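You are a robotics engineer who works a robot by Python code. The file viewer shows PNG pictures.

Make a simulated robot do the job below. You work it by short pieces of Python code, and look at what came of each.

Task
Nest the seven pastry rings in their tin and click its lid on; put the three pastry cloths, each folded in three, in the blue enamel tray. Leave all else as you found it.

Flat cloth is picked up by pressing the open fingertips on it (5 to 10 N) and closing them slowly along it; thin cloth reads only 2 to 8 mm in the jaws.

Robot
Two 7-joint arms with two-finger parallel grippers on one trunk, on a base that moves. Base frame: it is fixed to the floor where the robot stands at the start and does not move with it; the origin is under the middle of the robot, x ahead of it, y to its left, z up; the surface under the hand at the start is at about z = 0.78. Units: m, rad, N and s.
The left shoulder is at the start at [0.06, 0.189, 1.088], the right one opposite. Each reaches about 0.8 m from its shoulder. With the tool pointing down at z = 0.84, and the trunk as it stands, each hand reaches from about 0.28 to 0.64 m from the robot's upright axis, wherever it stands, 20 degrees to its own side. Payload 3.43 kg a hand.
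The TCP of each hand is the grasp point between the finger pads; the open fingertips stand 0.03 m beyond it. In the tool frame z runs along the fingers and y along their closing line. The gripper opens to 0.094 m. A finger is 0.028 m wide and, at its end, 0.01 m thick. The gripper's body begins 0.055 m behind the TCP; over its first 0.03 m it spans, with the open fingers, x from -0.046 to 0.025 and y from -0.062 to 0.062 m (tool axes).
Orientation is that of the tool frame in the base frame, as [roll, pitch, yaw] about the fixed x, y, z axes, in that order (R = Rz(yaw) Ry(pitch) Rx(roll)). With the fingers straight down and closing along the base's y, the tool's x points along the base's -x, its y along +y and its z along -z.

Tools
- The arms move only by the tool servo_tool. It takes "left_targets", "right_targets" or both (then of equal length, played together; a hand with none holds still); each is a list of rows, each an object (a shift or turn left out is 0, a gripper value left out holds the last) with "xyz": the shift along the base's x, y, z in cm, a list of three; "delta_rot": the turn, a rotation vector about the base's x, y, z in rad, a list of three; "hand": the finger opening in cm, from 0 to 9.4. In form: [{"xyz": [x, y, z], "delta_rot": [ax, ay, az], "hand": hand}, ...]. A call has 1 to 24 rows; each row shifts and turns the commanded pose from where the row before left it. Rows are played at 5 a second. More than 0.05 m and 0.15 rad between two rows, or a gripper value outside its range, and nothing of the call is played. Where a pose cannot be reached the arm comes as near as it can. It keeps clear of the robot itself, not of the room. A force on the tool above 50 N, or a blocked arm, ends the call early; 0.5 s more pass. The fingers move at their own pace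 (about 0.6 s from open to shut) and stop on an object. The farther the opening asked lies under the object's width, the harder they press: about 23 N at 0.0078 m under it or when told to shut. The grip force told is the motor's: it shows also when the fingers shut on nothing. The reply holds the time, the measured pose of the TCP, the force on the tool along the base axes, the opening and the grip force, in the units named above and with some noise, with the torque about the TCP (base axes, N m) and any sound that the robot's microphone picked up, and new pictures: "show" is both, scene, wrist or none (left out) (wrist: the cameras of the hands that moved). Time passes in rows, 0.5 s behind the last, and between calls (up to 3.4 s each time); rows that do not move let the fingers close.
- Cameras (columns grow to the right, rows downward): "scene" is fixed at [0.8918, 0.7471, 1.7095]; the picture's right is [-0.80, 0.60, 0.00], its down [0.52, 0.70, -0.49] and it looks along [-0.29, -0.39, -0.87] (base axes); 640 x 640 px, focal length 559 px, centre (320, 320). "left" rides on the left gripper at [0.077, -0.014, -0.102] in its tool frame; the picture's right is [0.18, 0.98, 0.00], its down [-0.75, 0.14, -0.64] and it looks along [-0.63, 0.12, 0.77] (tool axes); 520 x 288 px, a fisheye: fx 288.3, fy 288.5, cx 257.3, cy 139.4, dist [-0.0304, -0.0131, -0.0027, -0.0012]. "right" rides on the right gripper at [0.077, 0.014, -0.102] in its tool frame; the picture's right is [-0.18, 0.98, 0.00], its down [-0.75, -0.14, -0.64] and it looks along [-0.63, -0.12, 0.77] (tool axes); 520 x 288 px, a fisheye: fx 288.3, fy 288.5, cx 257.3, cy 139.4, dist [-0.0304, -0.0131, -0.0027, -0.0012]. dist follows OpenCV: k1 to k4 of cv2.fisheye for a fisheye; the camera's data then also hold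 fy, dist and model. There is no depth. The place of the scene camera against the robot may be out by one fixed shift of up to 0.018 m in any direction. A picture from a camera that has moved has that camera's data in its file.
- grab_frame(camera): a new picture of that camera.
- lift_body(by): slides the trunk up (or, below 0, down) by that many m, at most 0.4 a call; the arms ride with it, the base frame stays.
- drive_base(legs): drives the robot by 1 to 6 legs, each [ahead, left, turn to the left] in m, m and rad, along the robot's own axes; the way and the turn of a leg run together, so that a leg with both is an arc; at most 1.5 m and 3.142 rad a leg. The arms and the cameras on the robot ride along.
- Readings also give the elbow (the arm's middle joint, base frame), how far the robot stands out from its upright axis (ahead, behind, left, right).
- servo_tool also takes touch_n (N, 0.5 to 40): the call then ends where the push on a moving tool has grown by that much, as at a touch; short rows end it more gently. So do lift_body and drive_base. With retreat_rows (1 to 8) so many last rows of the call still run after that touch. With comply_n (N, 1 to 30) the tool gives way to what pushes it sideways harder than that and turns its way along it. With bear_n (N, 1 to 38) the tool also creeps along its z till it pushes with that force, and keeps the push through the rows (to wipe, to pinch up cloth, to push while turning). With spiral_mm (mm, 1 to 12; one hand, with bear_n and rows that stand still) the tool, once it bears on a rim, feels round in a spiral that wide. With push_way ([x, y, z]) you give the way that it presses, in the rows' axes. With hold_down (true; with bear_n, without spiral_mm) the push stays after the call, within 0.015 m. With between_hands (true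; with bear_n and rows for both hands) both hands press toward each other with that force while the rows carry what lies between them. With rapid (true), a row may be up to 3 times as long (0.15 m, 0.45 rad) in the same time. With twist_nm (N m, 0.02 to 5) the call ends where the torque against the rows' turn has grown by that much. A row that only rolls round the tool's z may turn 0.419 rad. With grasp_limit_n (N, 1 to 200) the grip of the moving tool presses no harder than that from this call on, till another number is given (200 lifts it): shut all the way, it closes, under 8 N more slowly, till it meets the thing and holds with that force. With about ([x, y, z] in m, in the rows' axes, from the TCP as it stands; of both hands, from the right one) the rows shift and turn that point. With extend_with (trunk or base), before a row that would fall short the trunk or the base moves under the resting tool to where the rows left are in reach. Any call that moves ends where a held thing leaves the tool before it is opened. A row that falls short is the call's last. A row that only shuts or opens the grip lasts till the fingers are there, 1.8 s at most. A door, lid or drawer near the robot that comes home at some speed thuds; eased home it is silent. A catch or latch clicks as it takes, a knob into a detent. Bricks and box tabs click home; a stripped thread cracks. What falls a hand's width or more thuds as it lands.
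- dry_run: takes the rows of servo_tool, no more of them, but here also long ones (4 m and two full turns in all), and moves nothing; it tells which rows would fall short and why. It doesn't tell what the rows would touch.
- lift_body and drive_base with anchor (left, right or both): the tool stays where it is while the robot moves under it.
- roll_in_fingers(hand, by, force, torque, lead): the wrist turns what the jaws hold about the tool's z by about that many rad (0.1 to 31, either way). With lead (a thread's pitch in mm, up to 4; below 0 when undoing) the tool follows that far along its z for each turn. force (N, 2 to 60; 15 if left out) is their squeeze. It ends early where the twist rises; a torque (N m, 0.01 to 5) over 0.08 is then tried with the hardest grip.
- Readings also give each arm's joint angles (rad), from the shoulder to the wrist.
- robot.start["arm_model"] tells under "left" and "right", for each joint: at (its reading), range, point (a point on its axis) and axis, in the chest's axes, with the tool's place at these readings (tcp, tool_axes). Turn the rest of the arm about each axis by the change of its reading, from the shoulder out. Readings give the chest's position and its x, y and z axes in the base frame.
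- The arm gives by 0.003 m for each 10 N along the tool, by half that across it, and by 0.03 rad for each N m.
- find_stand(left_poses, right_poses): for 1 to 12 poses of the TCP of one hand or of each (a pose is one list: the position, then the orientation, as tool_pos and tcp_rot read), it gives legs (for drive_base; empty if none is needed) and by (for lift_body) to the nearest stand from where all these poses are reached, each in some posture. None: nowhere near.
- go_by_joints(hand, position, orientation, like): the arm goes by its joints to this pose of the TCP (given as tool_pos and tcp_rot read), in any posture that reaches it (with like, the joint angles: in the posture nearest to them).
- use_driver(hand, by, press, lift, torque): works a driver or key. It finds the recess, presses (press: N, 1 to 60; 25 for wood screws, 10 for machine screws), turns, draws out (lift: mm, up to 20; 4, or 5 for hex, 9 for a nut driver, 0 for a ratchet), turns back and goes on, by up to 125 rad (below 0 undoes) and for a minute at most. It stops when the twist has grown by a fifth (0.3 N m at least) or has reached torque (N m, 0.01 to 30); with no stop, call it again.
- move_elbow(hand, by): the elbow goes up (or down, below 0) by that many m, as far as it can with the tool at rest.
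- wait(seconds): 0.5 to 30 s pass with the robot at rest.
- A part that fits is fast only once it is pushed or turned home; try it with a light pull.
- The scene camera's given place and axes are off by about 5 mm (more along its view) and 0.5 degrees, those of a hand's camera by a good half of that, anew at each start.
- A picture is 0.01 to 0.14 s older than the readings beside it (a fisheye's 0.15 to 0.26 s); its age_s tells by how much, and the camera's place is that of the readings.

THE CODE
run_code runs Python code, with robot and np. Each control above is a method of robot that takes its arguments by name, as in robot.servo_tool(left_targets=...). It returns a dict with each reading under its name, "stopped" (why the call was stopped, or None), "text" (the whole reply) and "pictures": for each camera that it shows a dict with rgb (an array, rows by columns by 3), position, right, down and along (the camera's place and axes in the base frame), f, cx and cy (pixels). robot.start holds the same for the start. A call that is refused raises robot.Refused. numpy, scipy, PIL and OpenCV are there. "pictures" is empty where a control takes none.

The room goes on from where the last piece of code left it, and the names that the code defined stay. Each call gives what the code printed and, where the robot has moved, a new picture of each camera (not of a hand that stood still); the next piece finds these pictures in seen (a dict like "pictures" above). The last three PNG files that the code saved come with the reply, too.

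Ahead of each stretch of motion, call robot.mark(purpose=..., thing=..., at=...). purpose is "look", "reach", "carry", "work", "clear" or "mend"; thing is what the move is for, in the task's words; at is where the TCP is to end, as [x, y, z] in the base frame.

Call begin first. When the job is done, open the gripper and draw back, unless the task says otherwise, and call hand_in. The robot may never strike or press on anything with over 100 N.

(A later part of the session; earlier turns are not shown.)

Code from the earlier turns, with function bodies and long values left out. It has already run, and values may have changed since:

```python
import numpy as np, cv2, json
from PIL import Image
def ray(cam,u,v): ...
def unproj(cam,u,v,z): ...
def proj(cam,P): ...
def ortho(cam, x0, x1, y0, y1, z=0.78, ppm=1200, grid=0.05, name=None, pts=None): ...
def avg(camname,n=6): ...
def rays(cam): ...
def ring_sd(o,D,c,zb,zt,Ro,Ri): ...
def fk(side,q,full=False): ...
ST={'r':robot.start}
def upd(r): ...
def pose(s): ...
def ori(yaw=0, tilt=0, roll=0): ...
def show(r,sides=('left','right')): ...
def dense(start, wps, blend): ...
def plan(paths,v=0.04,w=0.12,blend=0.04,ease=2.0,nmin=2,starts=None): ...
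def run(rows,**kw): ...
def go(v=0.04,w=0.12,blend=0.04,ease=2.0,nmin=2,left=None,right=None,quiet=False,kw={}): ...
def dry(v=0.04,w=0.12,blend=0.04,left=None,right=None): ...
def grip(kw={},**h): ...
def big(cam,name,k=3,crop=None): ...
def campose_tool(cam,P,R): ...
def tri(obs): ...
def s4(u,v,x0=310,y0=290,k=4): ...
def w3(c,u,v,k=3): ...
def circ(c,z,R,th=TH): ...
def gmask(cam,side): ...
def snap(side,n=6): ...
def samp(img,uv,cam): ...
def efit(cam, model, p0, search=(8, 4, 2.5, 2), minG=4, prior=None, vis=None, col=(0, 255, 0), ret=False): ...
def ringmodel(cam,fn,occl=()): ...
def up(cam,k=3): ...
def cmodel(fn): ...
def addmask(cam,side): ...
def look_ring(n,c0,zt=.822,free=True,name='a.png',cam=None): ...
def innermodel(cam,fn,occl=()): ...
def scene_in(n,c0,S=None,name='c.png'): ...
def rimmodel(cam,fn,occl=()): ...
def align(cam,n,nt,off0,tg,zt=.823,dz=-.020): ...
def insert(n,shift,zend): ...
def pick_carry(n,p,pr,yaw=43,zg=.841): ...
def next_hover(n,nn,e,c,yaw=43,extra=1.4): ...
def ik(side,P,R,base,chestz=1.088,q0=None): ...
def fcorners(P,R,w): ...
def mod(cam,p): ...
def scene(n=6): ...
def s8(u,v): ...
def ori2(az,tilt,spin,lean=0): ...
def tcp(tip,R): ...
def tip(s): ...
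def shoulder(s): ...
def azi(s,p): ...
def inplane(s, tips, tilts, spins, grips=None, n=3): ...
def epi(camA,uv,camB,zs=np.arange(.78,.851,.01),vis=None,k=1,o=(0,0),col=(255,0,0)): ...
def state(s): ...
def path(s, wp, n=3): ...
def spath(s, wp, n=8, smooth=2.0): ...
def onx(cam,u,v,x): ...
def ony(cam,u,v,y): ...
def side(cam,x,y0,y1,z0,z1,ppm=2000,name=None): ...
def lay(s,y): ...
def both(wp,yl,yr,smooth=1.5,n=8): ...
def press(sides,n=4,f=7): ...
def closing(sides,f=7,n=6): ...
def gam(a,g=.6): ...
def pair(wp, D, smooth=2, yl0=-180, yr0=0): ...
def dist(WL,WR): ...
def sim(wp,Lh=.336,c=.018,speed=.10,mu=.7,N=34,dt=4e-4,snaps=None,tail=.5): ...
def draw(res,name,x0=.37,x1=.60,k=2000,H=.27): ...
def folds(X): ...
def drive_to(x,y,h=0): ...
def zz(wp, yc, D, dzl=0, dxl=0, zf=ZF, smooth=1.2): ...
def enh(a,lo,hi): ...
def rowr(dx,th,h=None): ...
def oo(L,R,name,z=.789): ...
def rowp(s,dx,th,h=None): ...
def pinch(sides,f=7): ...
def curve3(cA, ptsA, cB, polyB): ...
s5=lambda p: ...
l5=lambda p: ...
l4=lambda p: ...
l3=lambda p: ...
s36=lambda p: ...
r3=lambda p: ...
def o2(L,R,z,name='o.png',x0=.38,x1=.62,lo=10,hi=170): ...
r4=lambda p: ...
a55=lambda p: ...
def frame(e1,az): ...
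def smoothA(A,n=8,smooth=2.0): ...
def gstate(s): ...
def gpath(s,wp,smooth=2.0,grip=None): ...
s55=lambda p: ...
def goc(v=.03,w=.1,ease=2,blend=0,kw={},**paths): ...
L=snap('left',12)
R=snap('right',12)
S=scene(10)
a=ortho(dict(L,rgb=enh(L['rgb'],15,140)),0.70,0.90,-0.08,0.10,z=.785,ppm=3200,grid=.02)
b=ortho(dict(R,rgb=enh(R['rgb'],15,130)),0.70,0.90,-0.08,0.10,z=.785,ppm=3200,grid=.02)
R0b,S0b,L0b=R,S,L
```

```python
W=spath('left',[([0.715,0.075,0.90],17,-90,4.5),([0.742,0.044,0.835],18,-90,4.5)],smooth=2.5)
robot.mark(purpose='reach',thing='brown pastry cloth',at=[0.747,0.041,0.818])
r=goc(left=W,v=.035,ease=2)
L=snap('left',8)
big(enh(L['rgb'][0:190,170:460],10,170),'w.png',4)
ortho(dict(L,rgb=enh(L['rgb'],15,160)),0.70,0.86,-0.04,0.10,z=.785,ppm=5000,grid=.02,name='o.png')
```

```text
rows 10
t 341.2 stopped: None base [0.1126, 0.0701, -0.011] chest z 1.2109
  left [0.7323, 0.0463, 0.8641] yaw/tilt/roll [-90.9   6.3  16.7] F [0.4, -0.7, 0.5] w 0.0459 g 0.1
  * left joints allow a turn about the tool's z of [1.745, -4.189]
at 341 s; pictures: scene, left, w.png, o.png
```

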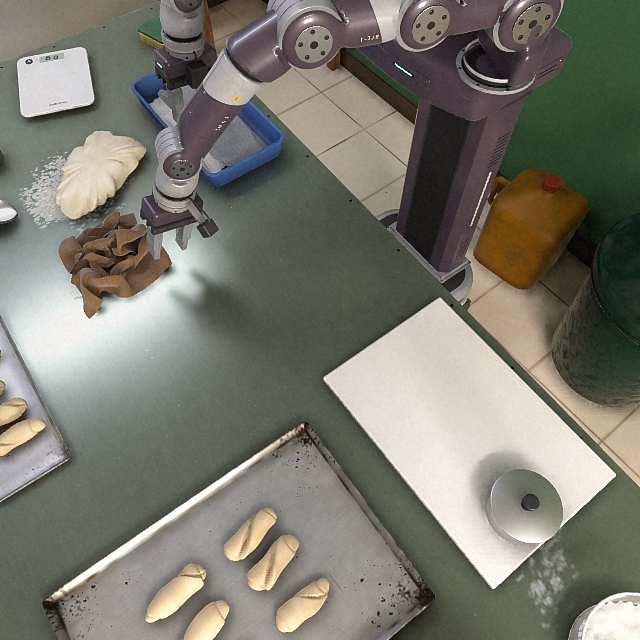

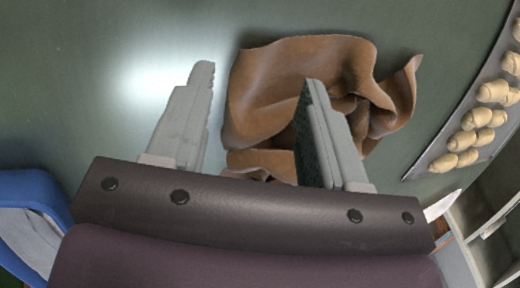

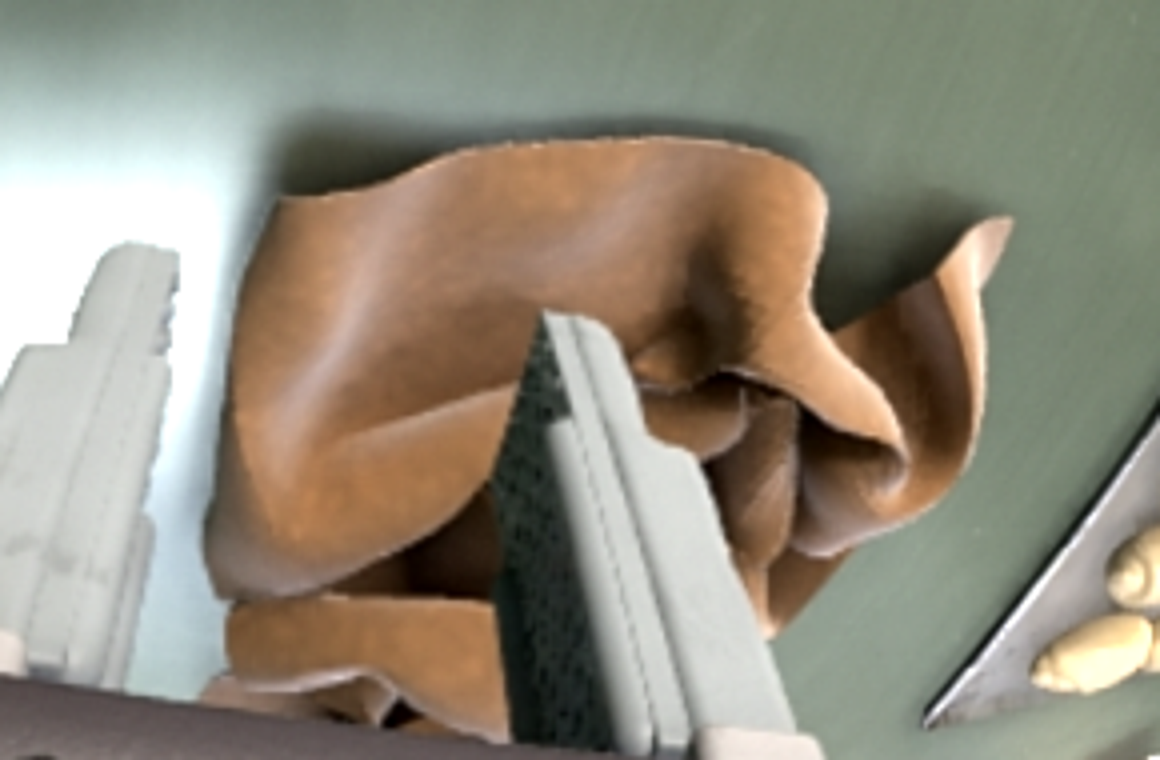

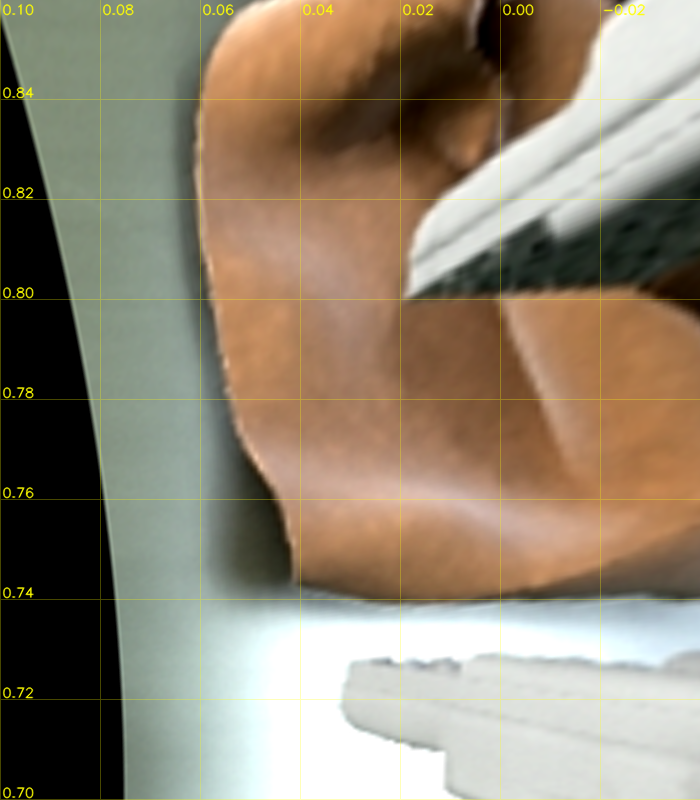

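```python
lq=lambda p:(170+p[0]/4,p[1]/4); r9=lambda p:(90+p[0]/9,20+p[1]/9); s11=lambda p:(105+p[0]/11,220+p[1]/11)
print('L+R',tri([(L,*lq((279,197))),(R0b,*r9((806,858)))]))
print('L+S',tri([(L,*lq((279,197))),(S0b,*s11((737,480)))]))
print('R+S',tri([(R0b,*r9((806,858))),(S0b,*s11((737,480)))]))
print('short edge L+R'); E1=curve3(L,[lq(p) for p in((320,196),(365,187),(410,171),(450,154),(520,142),(640,137))],R0b,[r9(p) for p in((806,858),(770,872),(700,866),(640,880),(560,908),(480,930),(390,942),(330,935))])
print('short edge L+S'); _=curve3(L,[lq(p) for p in((320,196),(365,187),(410,171),(450,154),(520,142),(640,137))],S0b,[s11(p) for p in((737,480),(700,515),(660,555),(620,612),(540,680),(430,760),(330,825),(250,852))])
print('long edge L+S'); E2=curve3(L,[lq(p) for p in((262,235),(245,280),(234,340),(230,410))],S0b,[s11(p) for p in((737,480),(715,420),(680,360),(630,285),(560,210),(490,140))])
print('long edge L+R'); E2=curve3(L,[lq(p) for p in((262,235),(245,280),(234,340),(230,410))],R0b,[r9(p) for p in((806,858),(815,790),(803,710),(760,630),(720,520),(690,420),(650,330))])
print(L['position'])
```

```text
L+R (array([0.73924493, 0.05171961, 0.80575328]), [2.3, 2.3])
L+S (array([0.74222163, 0.0430907 , 0.79111526]), [1.2, 1.2])
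R+S (array([0.74383642, 0.05246817, 0.80435296]), [1.1, 1.1])
short edge L+R
[0.743 0.053 0.805] [0.0, 0.0] t=0.14
[0.75  0.054 0.805] [0.0, 0.0] t=1.02
[0.758 0.056 0.801] [0.1, 0.1] t=1.48
[0.766 0.057 0.797] [0.0, 0.0] t=1.90
[0.779 0.06  0.795] [0.0, 0.0] t=2.78
[0.8   0.064 0.796] [0.0, 0.0] t=4.05
short edge L+S
[0.766 0.018 0.743] [0.0, 0.0] t=2.92
[0.765 0.034 0.768] [0.0, 0.0] t=2.60
[0.771 0.041 0.774] [0.1, 0.1] t=2.99
[0.772 0.051 0.785] [0.7, 0.7] t=2.99
[0.775 0.063 0.802] [0.3, 0.3] t=2.99
[0.796 0.066 0.801] [0.0, 0.0] t=4.15
long edge L+S
[0.741 0.035 0.788] [0.0, 0.0] t=0.30
[0.739 0.027 0.79 ] [0.1, 0.1] t=0.95
[0.738 0.016 0.793] [0.0, 0.0] t=1.81
[0.738 0.005 0.798] [0.1, 0.1] t=2.61
long edge L+R
[0.738 0.043 0.801] [0.7, 0.7] t=0.99
[0.734 0.039 0.807] [0.4, 0.4] t=0.99
[0.73  0.037 0.819] [0.0, 0.0] t=0.48
[0.737 0.007 0.8  ] [0.0, 0.0] t=3.35
[0.6914 0.134  0.948 ]
at 341 s; pictures: none, as the robot has not moved
```

```python
L1b=L
print(gstate('left'),ST['r']['left_joint angles'])
W=gpath('left',[([0.728,0.060,0.845],46,0,-108),([0.720,0.078,0.835],56,-22,-132),([0.718,0.084,0.808],58,-37,-145)],grip=2.6)
dry(left=W)
Rg=W[-1][1]; print(Rg.apply([0,1,0]),Rg.apply([0,0,1]),Rg.apply([1,0,0]))
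dry(left=W+[(tcp([0.756,0.030,0.80],Rg),Rg,2.6)])
```

```text
[ 7.40873440e-01  4.30098386e-02  8.35540046e-01  1.78245231e+01
 -1.58295079e-01 -8.99786955e+01] [-0.356, 1.41, -0.051, 1.035, -0.002, 0.433, -1.203]
N 13 every row is in reach
[ 0.30244301 -0.43514792  0.84804157] [ 0.4891414  -0.6927671  -0.52991926] [0.81808857 0.57508263 0.00332629]
N 14 every row is in reach
at 341 s; pictures: scene
```

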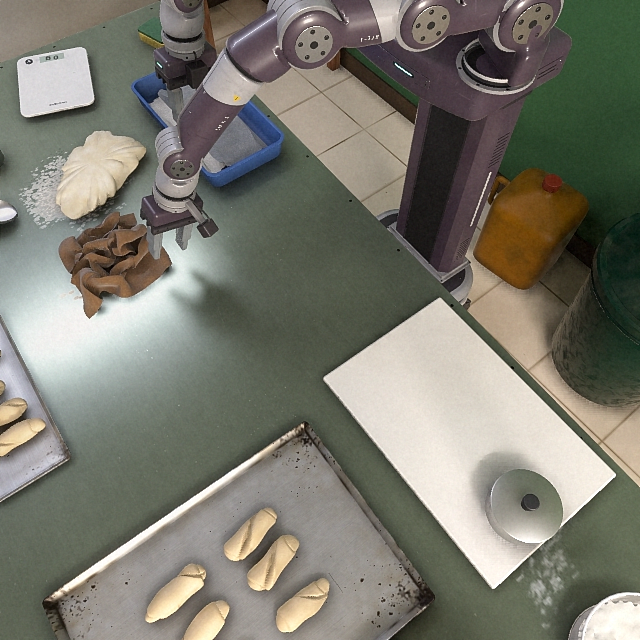

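```python
robot.mark(purpose='reach',thing='brown pastry cloth: its corner, by the edge',at=[0.741,0.051,0.816])
r=go(left=W,blend=0,v=.02,w=.11,ease=2); print(r['left_joint angles'],tip('left'))
L=snap('left',8)
big(enh(L['rgb'][0:200,140:400],10,170),'w.png',4.5)
```

```text
rows 14
t 345.0 stopped: None base [0.1126, 0.0702, -0.011] chest z 1.211
  left [0.704, 0.1051, 0.824] yaw/tilt/roll [-144.9   -0.4   58.4] F [0.2, -0.4, 0.1] w 0.0264 g 0.2
  * left joints allow a turn about the tool's z of [1.745, -4.189]
[-0.016, 1.468, 0.166, 1.225, -1.103, -0.869, -1.285] [0.71879342 0.08425967 0.80828899]
at 345 s; pictures: scene, left, w.png
```

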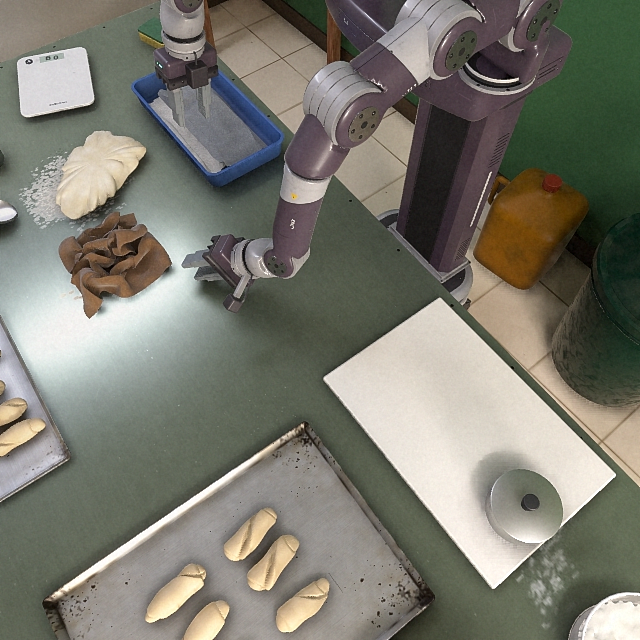

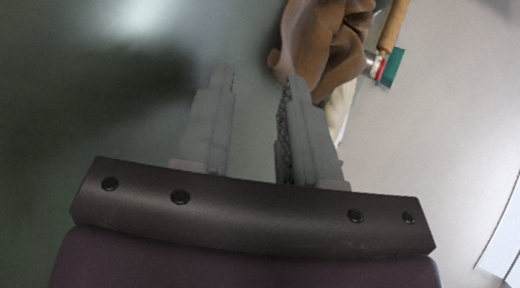

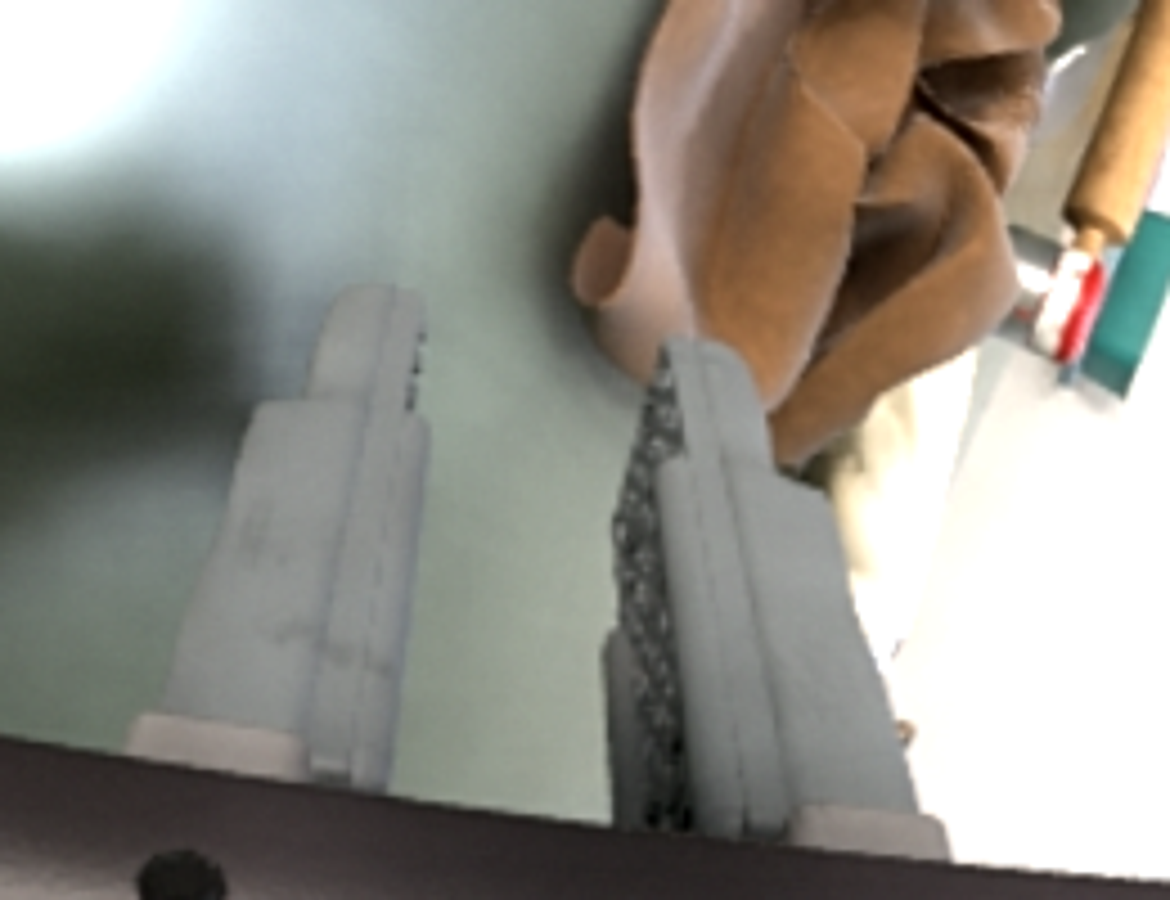

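```python
W=gpath('left',[([0.722,0.070,0.836],44,-4,-112),([0.741,0.028,0.840],21,0,-92),([0.752,0.021,0.7915],18,0,-90)],grip=4.4,smooth=1.8)
robot.mark(purpose='reach',thing='brown pastry cloth',at=[0.743,0.024,0.82])
r=goc(left=W,v=.02,w=.11,ease=2.5); print(tip('left'))
L=snap('left',5)
big(enh(L['rgb'][0:200,140:400],10,170),'w.png',4.5)
```

```text
NOT RUN: left hand would fall short: row 11, 12, 13, 14 (row 11: the arm can't take that pose from this posture; short by 0.01 m and 0.087 rad; another posture of the arm reaches the last pose; with extend_with the robot looks for a place from which the rows are in reach)
[0.71879342 0.08425967 0.80828899]
at 345 s; pictures: scene, w.png
```

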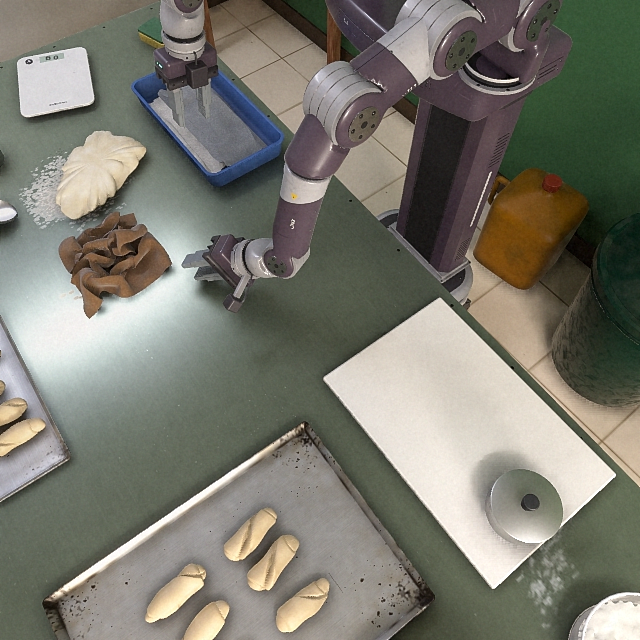

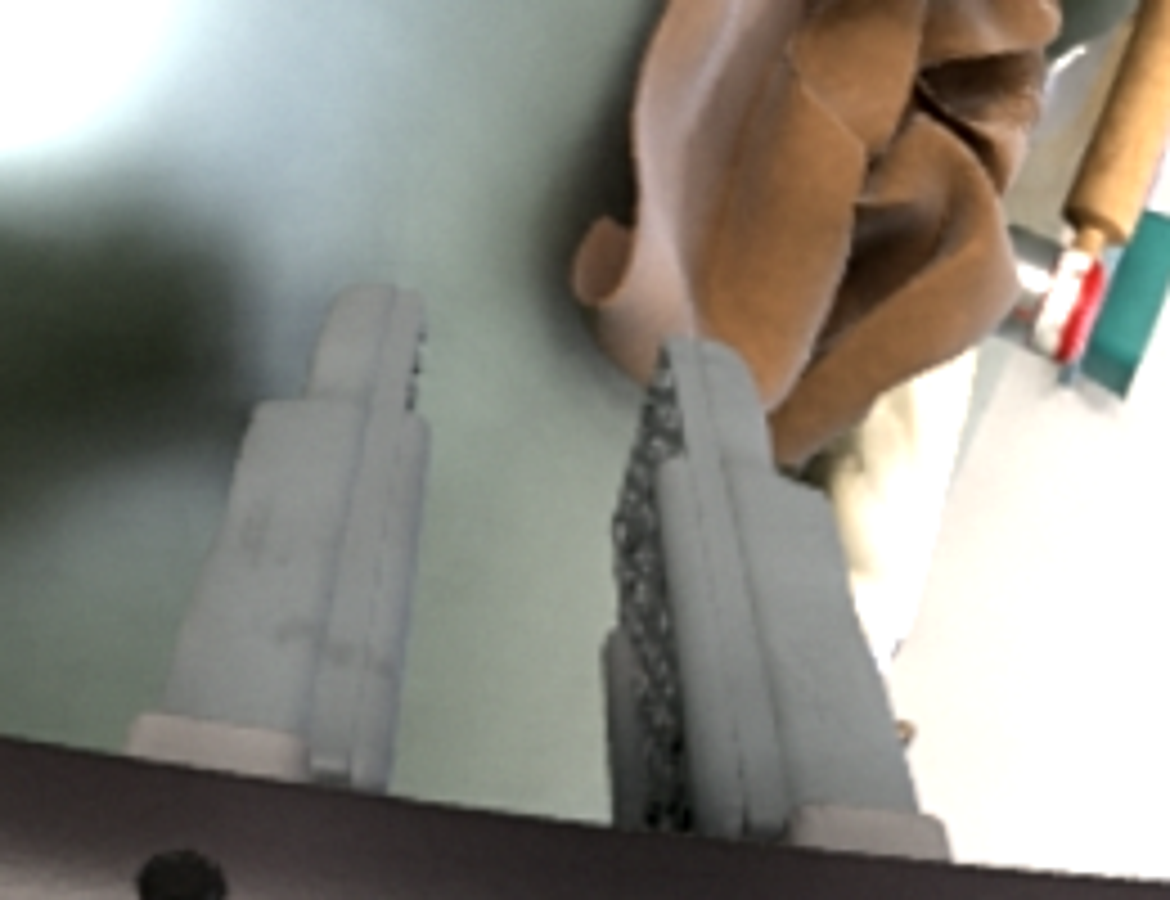

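```python
W=gpath('left',[([0.720,0.074,0.832],57,0,-113),([0.726,0.058,0.843],46,0,-105),([0.741,0.028,0.840],21,0,-92),([0.752,0.021,0.7915],18,0,-90)],grip=4.4,smooth=1.6)
r=goc(left=W,v=.02,w=.12,ease=2.5); print(tip('left'),ST['r']['left_joint angles'])
L=snap('left',5)
big(enh(L['rgb'][0:200,140:400],10,170),'w.png',4.5)
```

```text
rows 16
t 349.2 stopped: None base [0.1126, 0.0702, -0.011] chest z 1.2108
  left [0.7427, 0.0238, 0.8196] yaw/tilt/roll [-91.1   6.9  16.6] F [0.2, -0.1, 0.3] w 0.0443 g 0.0
  * left joints allow a turn about the tool's z of [1.745, -4.189]
[0.75120065 0.02019777 0.79105595] [-0.382, 1.651, -0.087, 0.712, 0.005, 0.55, -1.183]
at 349 s; pictures: scene, left, w.png
```

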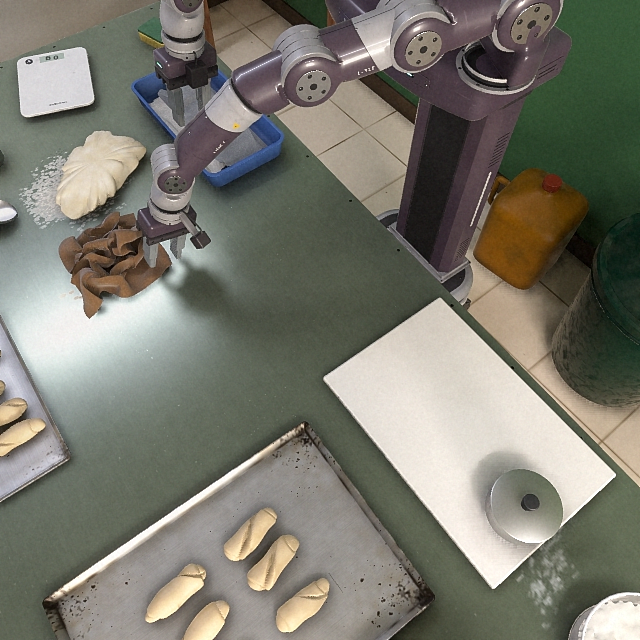

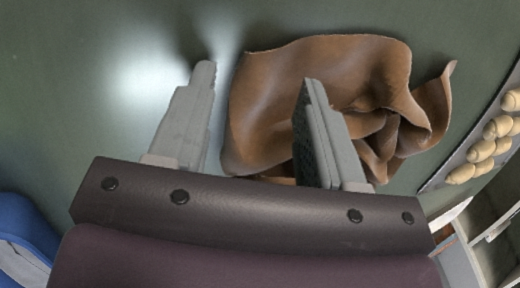

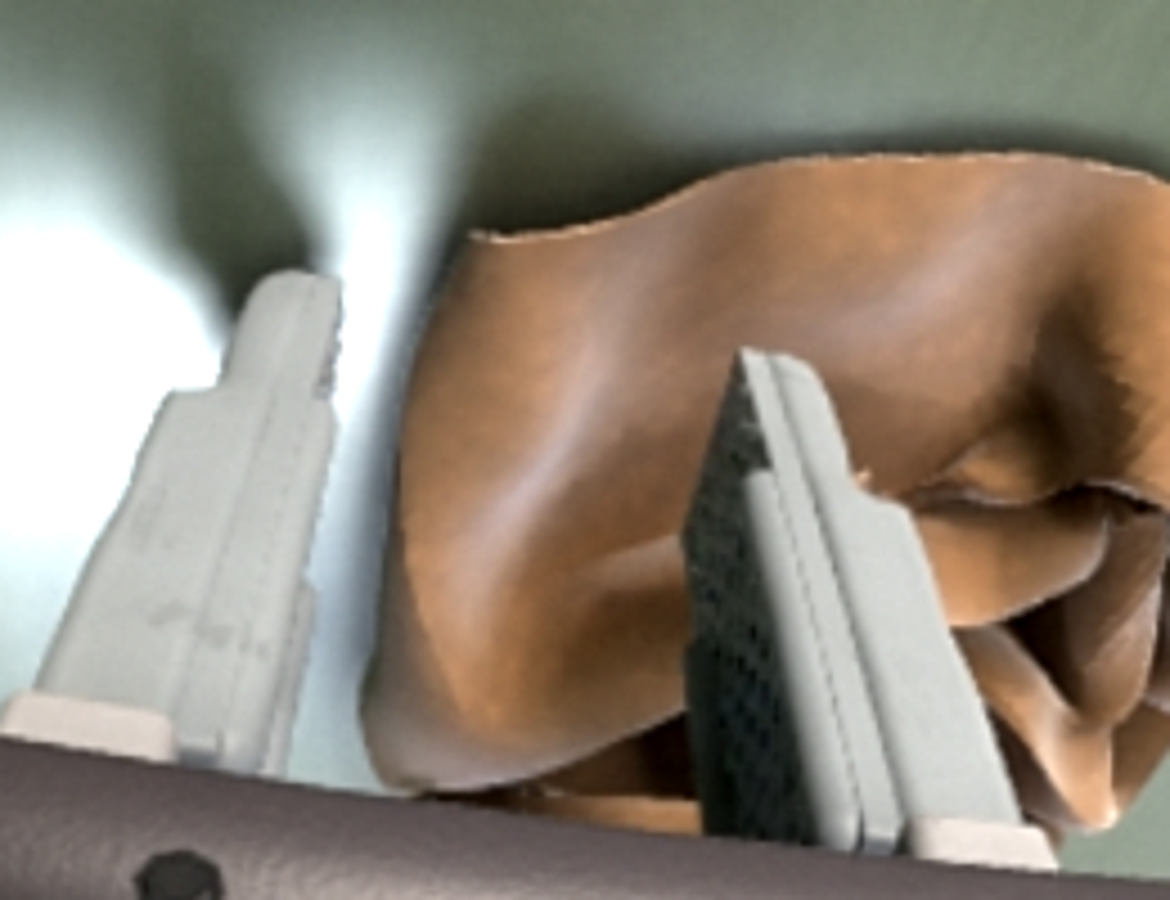

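```python
robot.mark(purpose='work',thing='brown pastry cloth: pinch its rolled corner',at=[0.743,0.024,0.815])
r=run({'left':[{'hand':3.4,'xyz':[0,0,-.12]},{'hand':2.4,'xyz':[0,0,-.15]},{'hand':1.3,'xyz':[0,0,-.15]},{'hand':0,'xyz':[0,0,-.08]},{}]}); show(r,('left',))
L=snap('left',4)
big(enh(L['rgb'][0:200,140:400],10,170),'w.png',4.5)
```

```text
t 350.7 stopped: None base [0.1126, 0.0702, -0.011] chest z 1.2108
  left [0.7428, 0.0243, 0.8148] yaw/tilt/roll [-91.1   6.8  16.4] F [0.1, -0.5, 0.6] w 0.0022 g 23.0
  * left joints allow a turn about the tool's z of [1.745, -4.189]
at 351 s; pictures: scene, left, w.png
```

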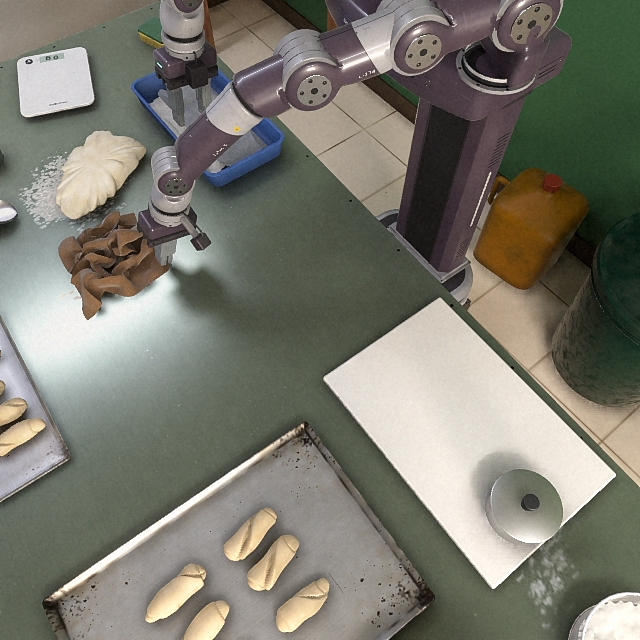

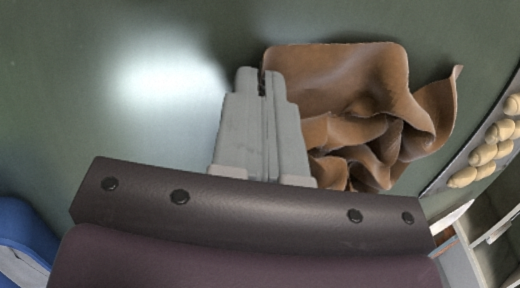

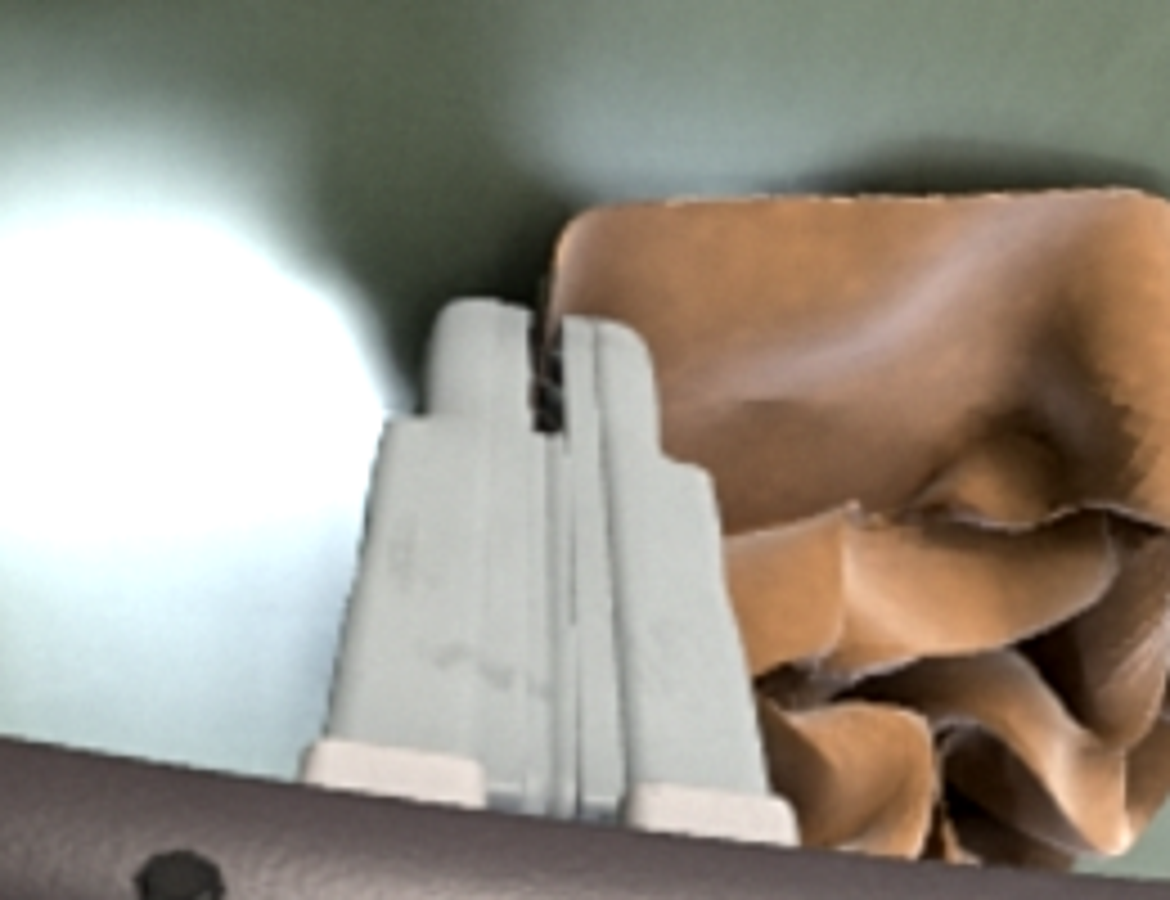

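```python
WL=gpath('left',[([0.715,0.09,0.93],20,0,-88),([0.675,0.135,1.11],27,0,-76),([0.665,0.14,1.255],36,0,-60)],smooth=2.2)
WR=gpath('right',[([0.555,-0.07,1.0],25,0,68),([0.53,-0.055,1.025],46,0,42),([0.515,-0.03,1.05],64,0,17)],smooth=2.2,grip=6)
robot.mark(purpose='work',thing='brown pastry cloth: lift it so it hangs open',at=[0.648,0.144,1.28])
r=goc(left=WL,right=WR,v=.022,w=.1,ease=3.5)
S=scene(2); S=scene(5); L=snap('left',3); R=snap('right',5)
big(enh(S['rgb'],10,170),'s.png',3.6,crop=(60,0,360,300))
big(enh(np.vstack([L['rgb'],R['rgb']]),5,150),'w.png',2)
```

```text
rows 26
t 357.9 stopped: None base [0.1126, 0.0702, -0.011] chest z 1.2111
  left [0.648, 0.1445, 1.2796] yaw/tilt/roll [-65.9  23.9  27.9] F [0.5, -0.4, 0.3] w 0.0022 g 22.8
  right [0.4891, -0.0364, 1.0633] yaw/tilt/roll [19.3 63.5 -4. ] F [-0.7, 0.3, 0.4] w 0.0598 g 0.0
  * left joints allow a turn about the tool's z of [2.094, -3.84]
  * right joints allow a turn about the tool's z of [2.967, -2.967]
at 360 s; pictures: scene, right, left, s.png, w.png
```

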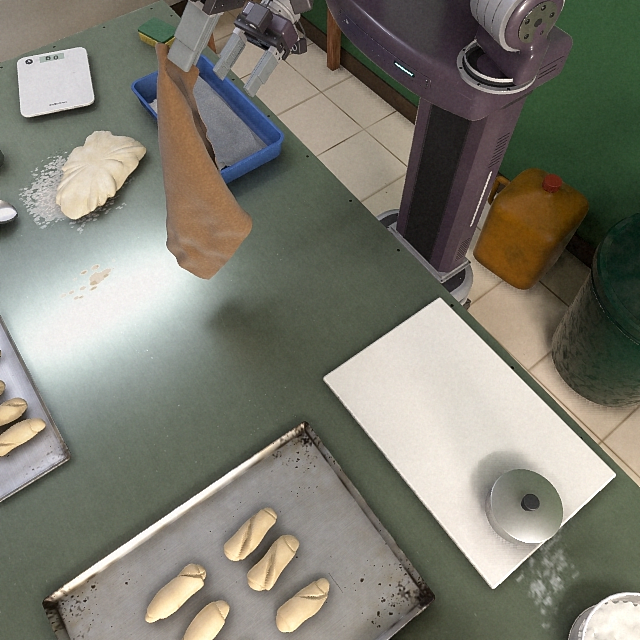

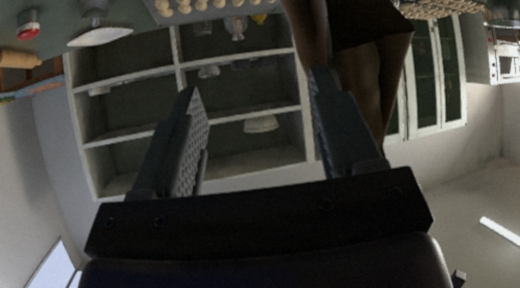

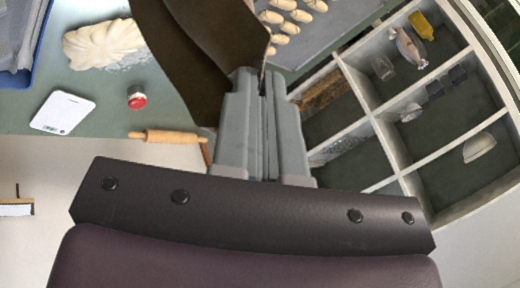

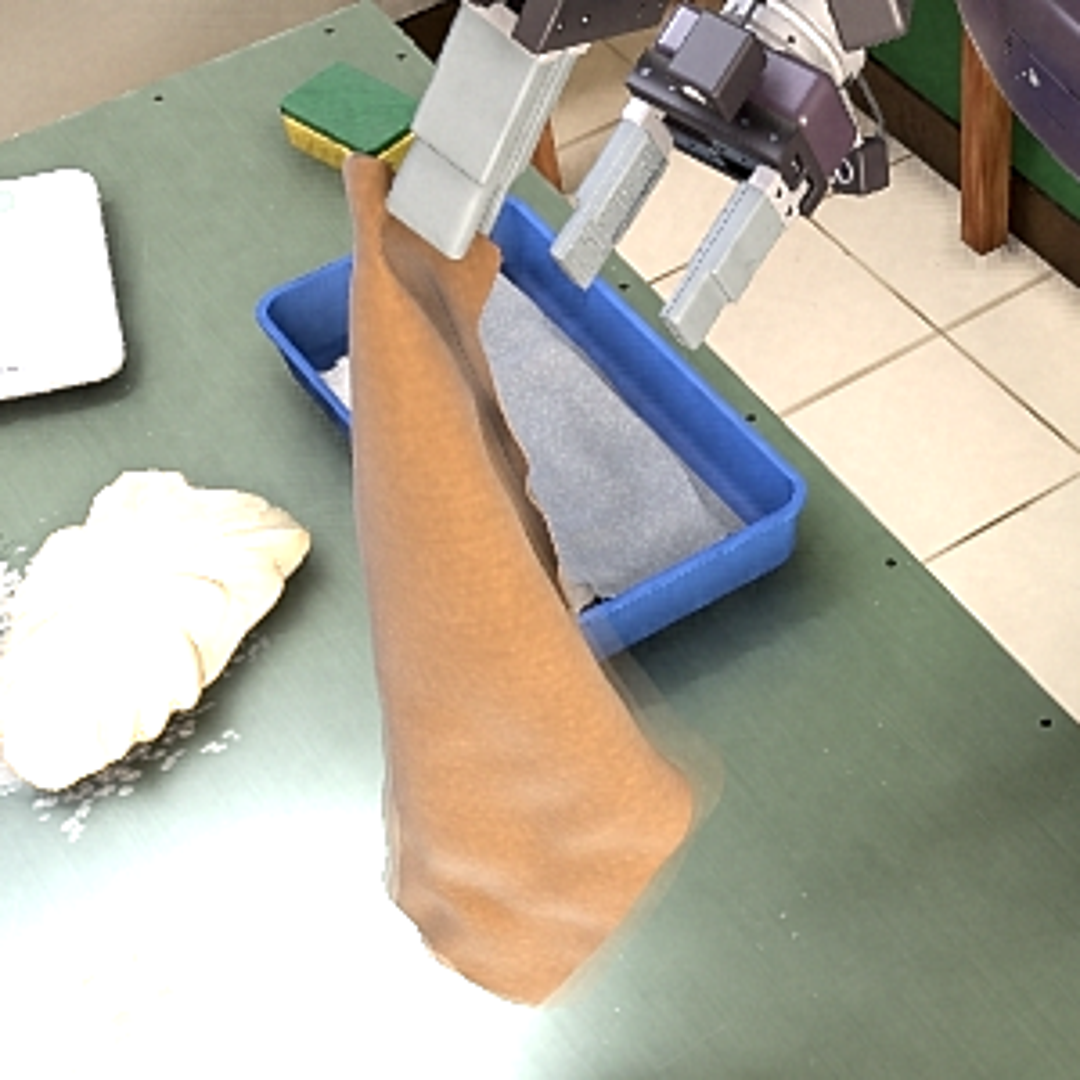

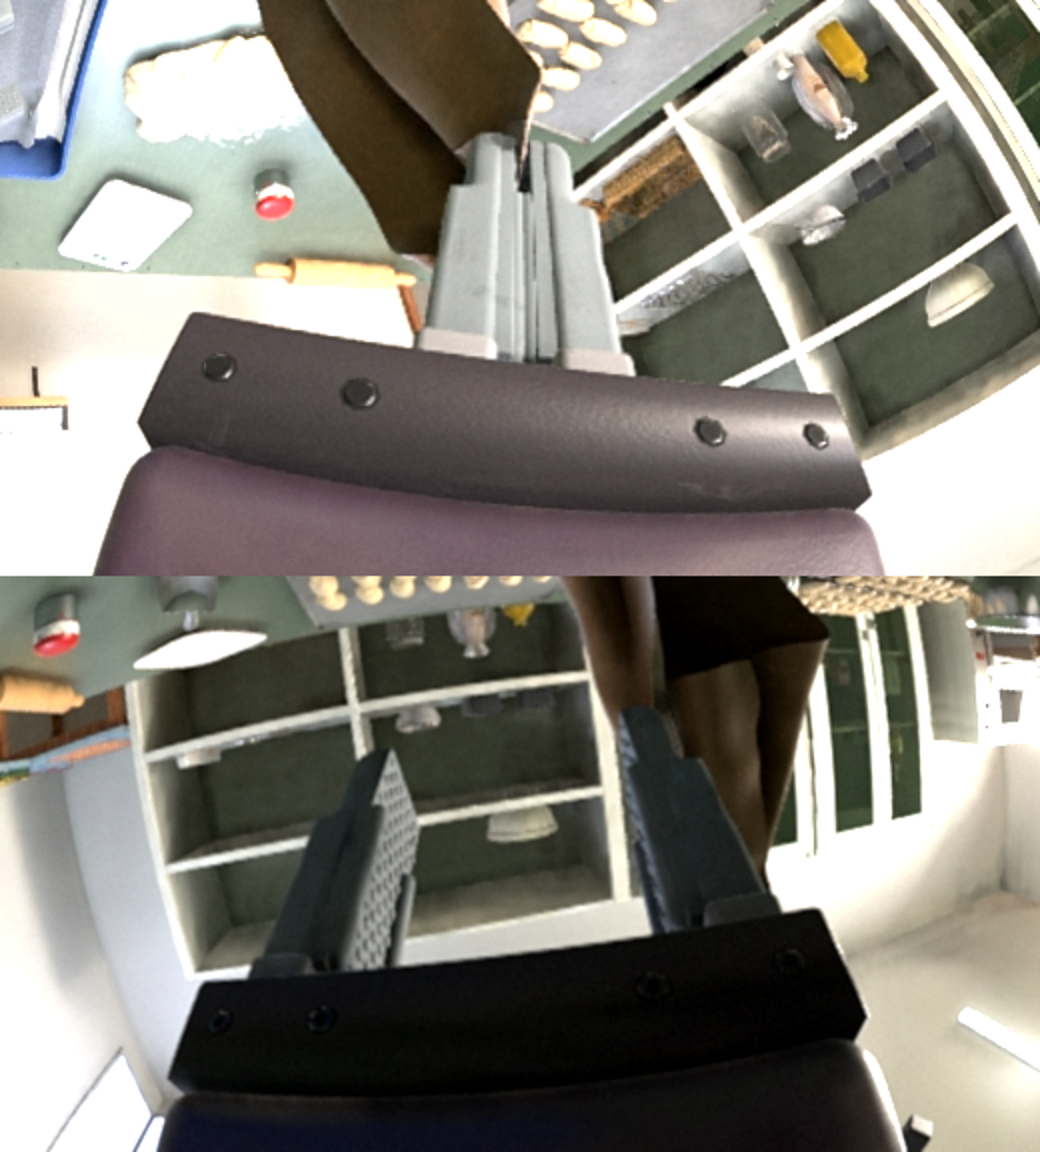

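```python
S=scene(2); S=scene(3)
L=snap('left',3); R=snap('right',3)
print(gstate('left'),gstate('right'))
big(S,'s.png',3,(120,60,400,340))
big(L,'l.png',2); big(R,'r.png',2)
```

```text
[  0.66518956   0.14041694   1.25535443  36.08096594   0.08698759
 -59.91177329] [ 5.15065525e-01 -2.95245754e-02  1.04993886e+00  6.35529002e+01
 -1.96427085e-01  1.68180504e+01]
at 360 s; pictures: s.png, l.png, r.png
```

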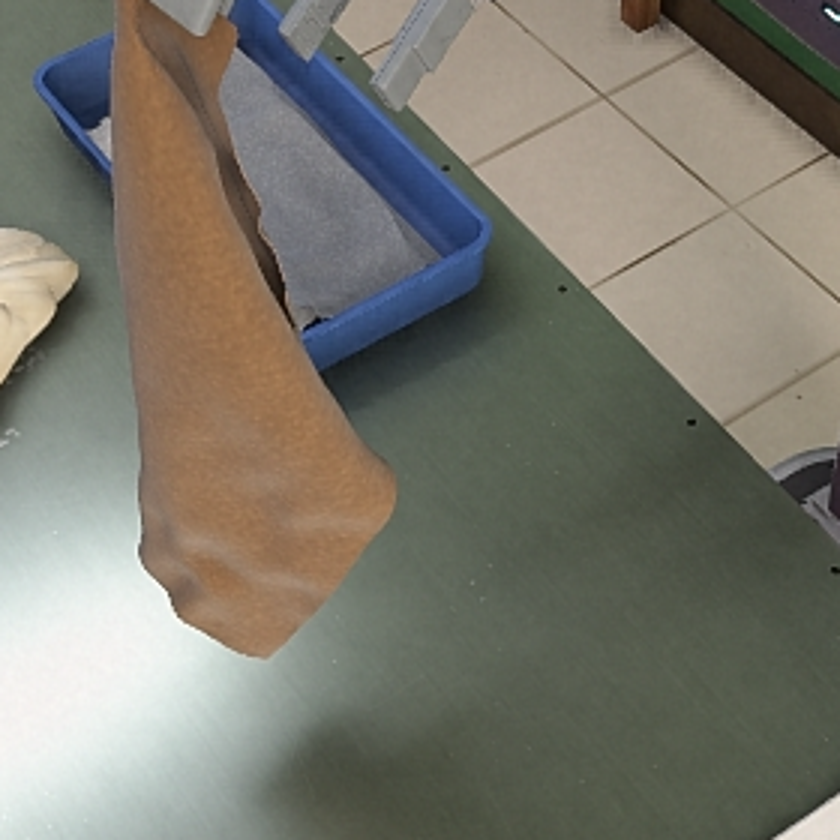

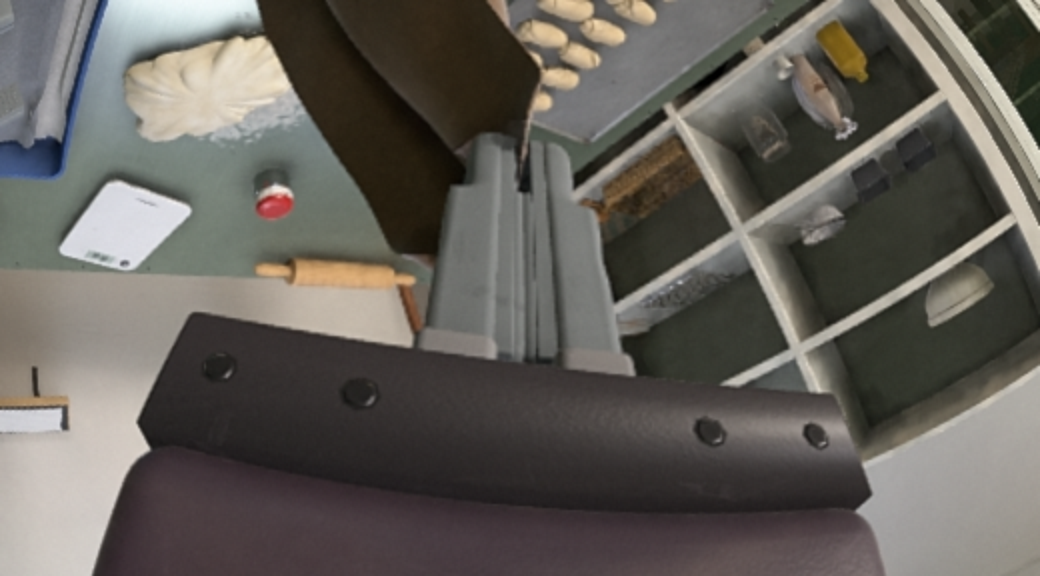

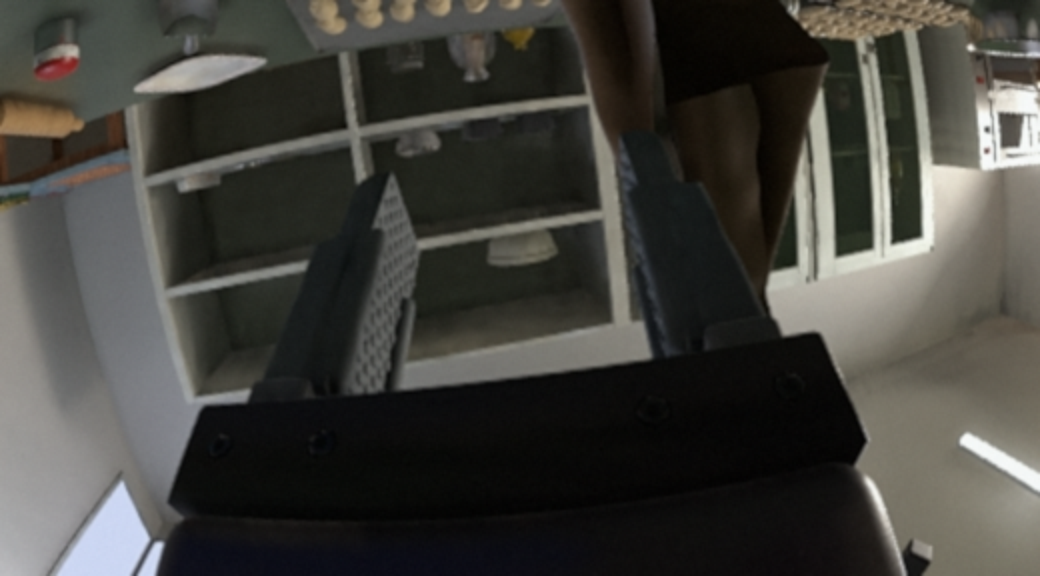

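```python
R=snap('right',8)
a=R['rgb'][0:170,260:450].astype(float)
g=np.clip((a/255)**0.5*255*1.5,0,255).astype(np.uint8)
big(g[::-1,::-1].copy(),'r.png',5)
L=snap('left',8)
a=L['rgb'][0:150,100:300].astype(float)
g=np.clip((a/255)**0.55*255*1.3,0,255).astype(np.uint8)
big(g,'l.png',5)
big(S,'s.png',2,(0,0,500,400))
print(R['position'],L['position'])
```

```text
[ 0.3641 -0.0567  1.0385] [0.5511 0.2147 1.324 ]
at 360 s; pictures: r.png, l.png, s.png
```

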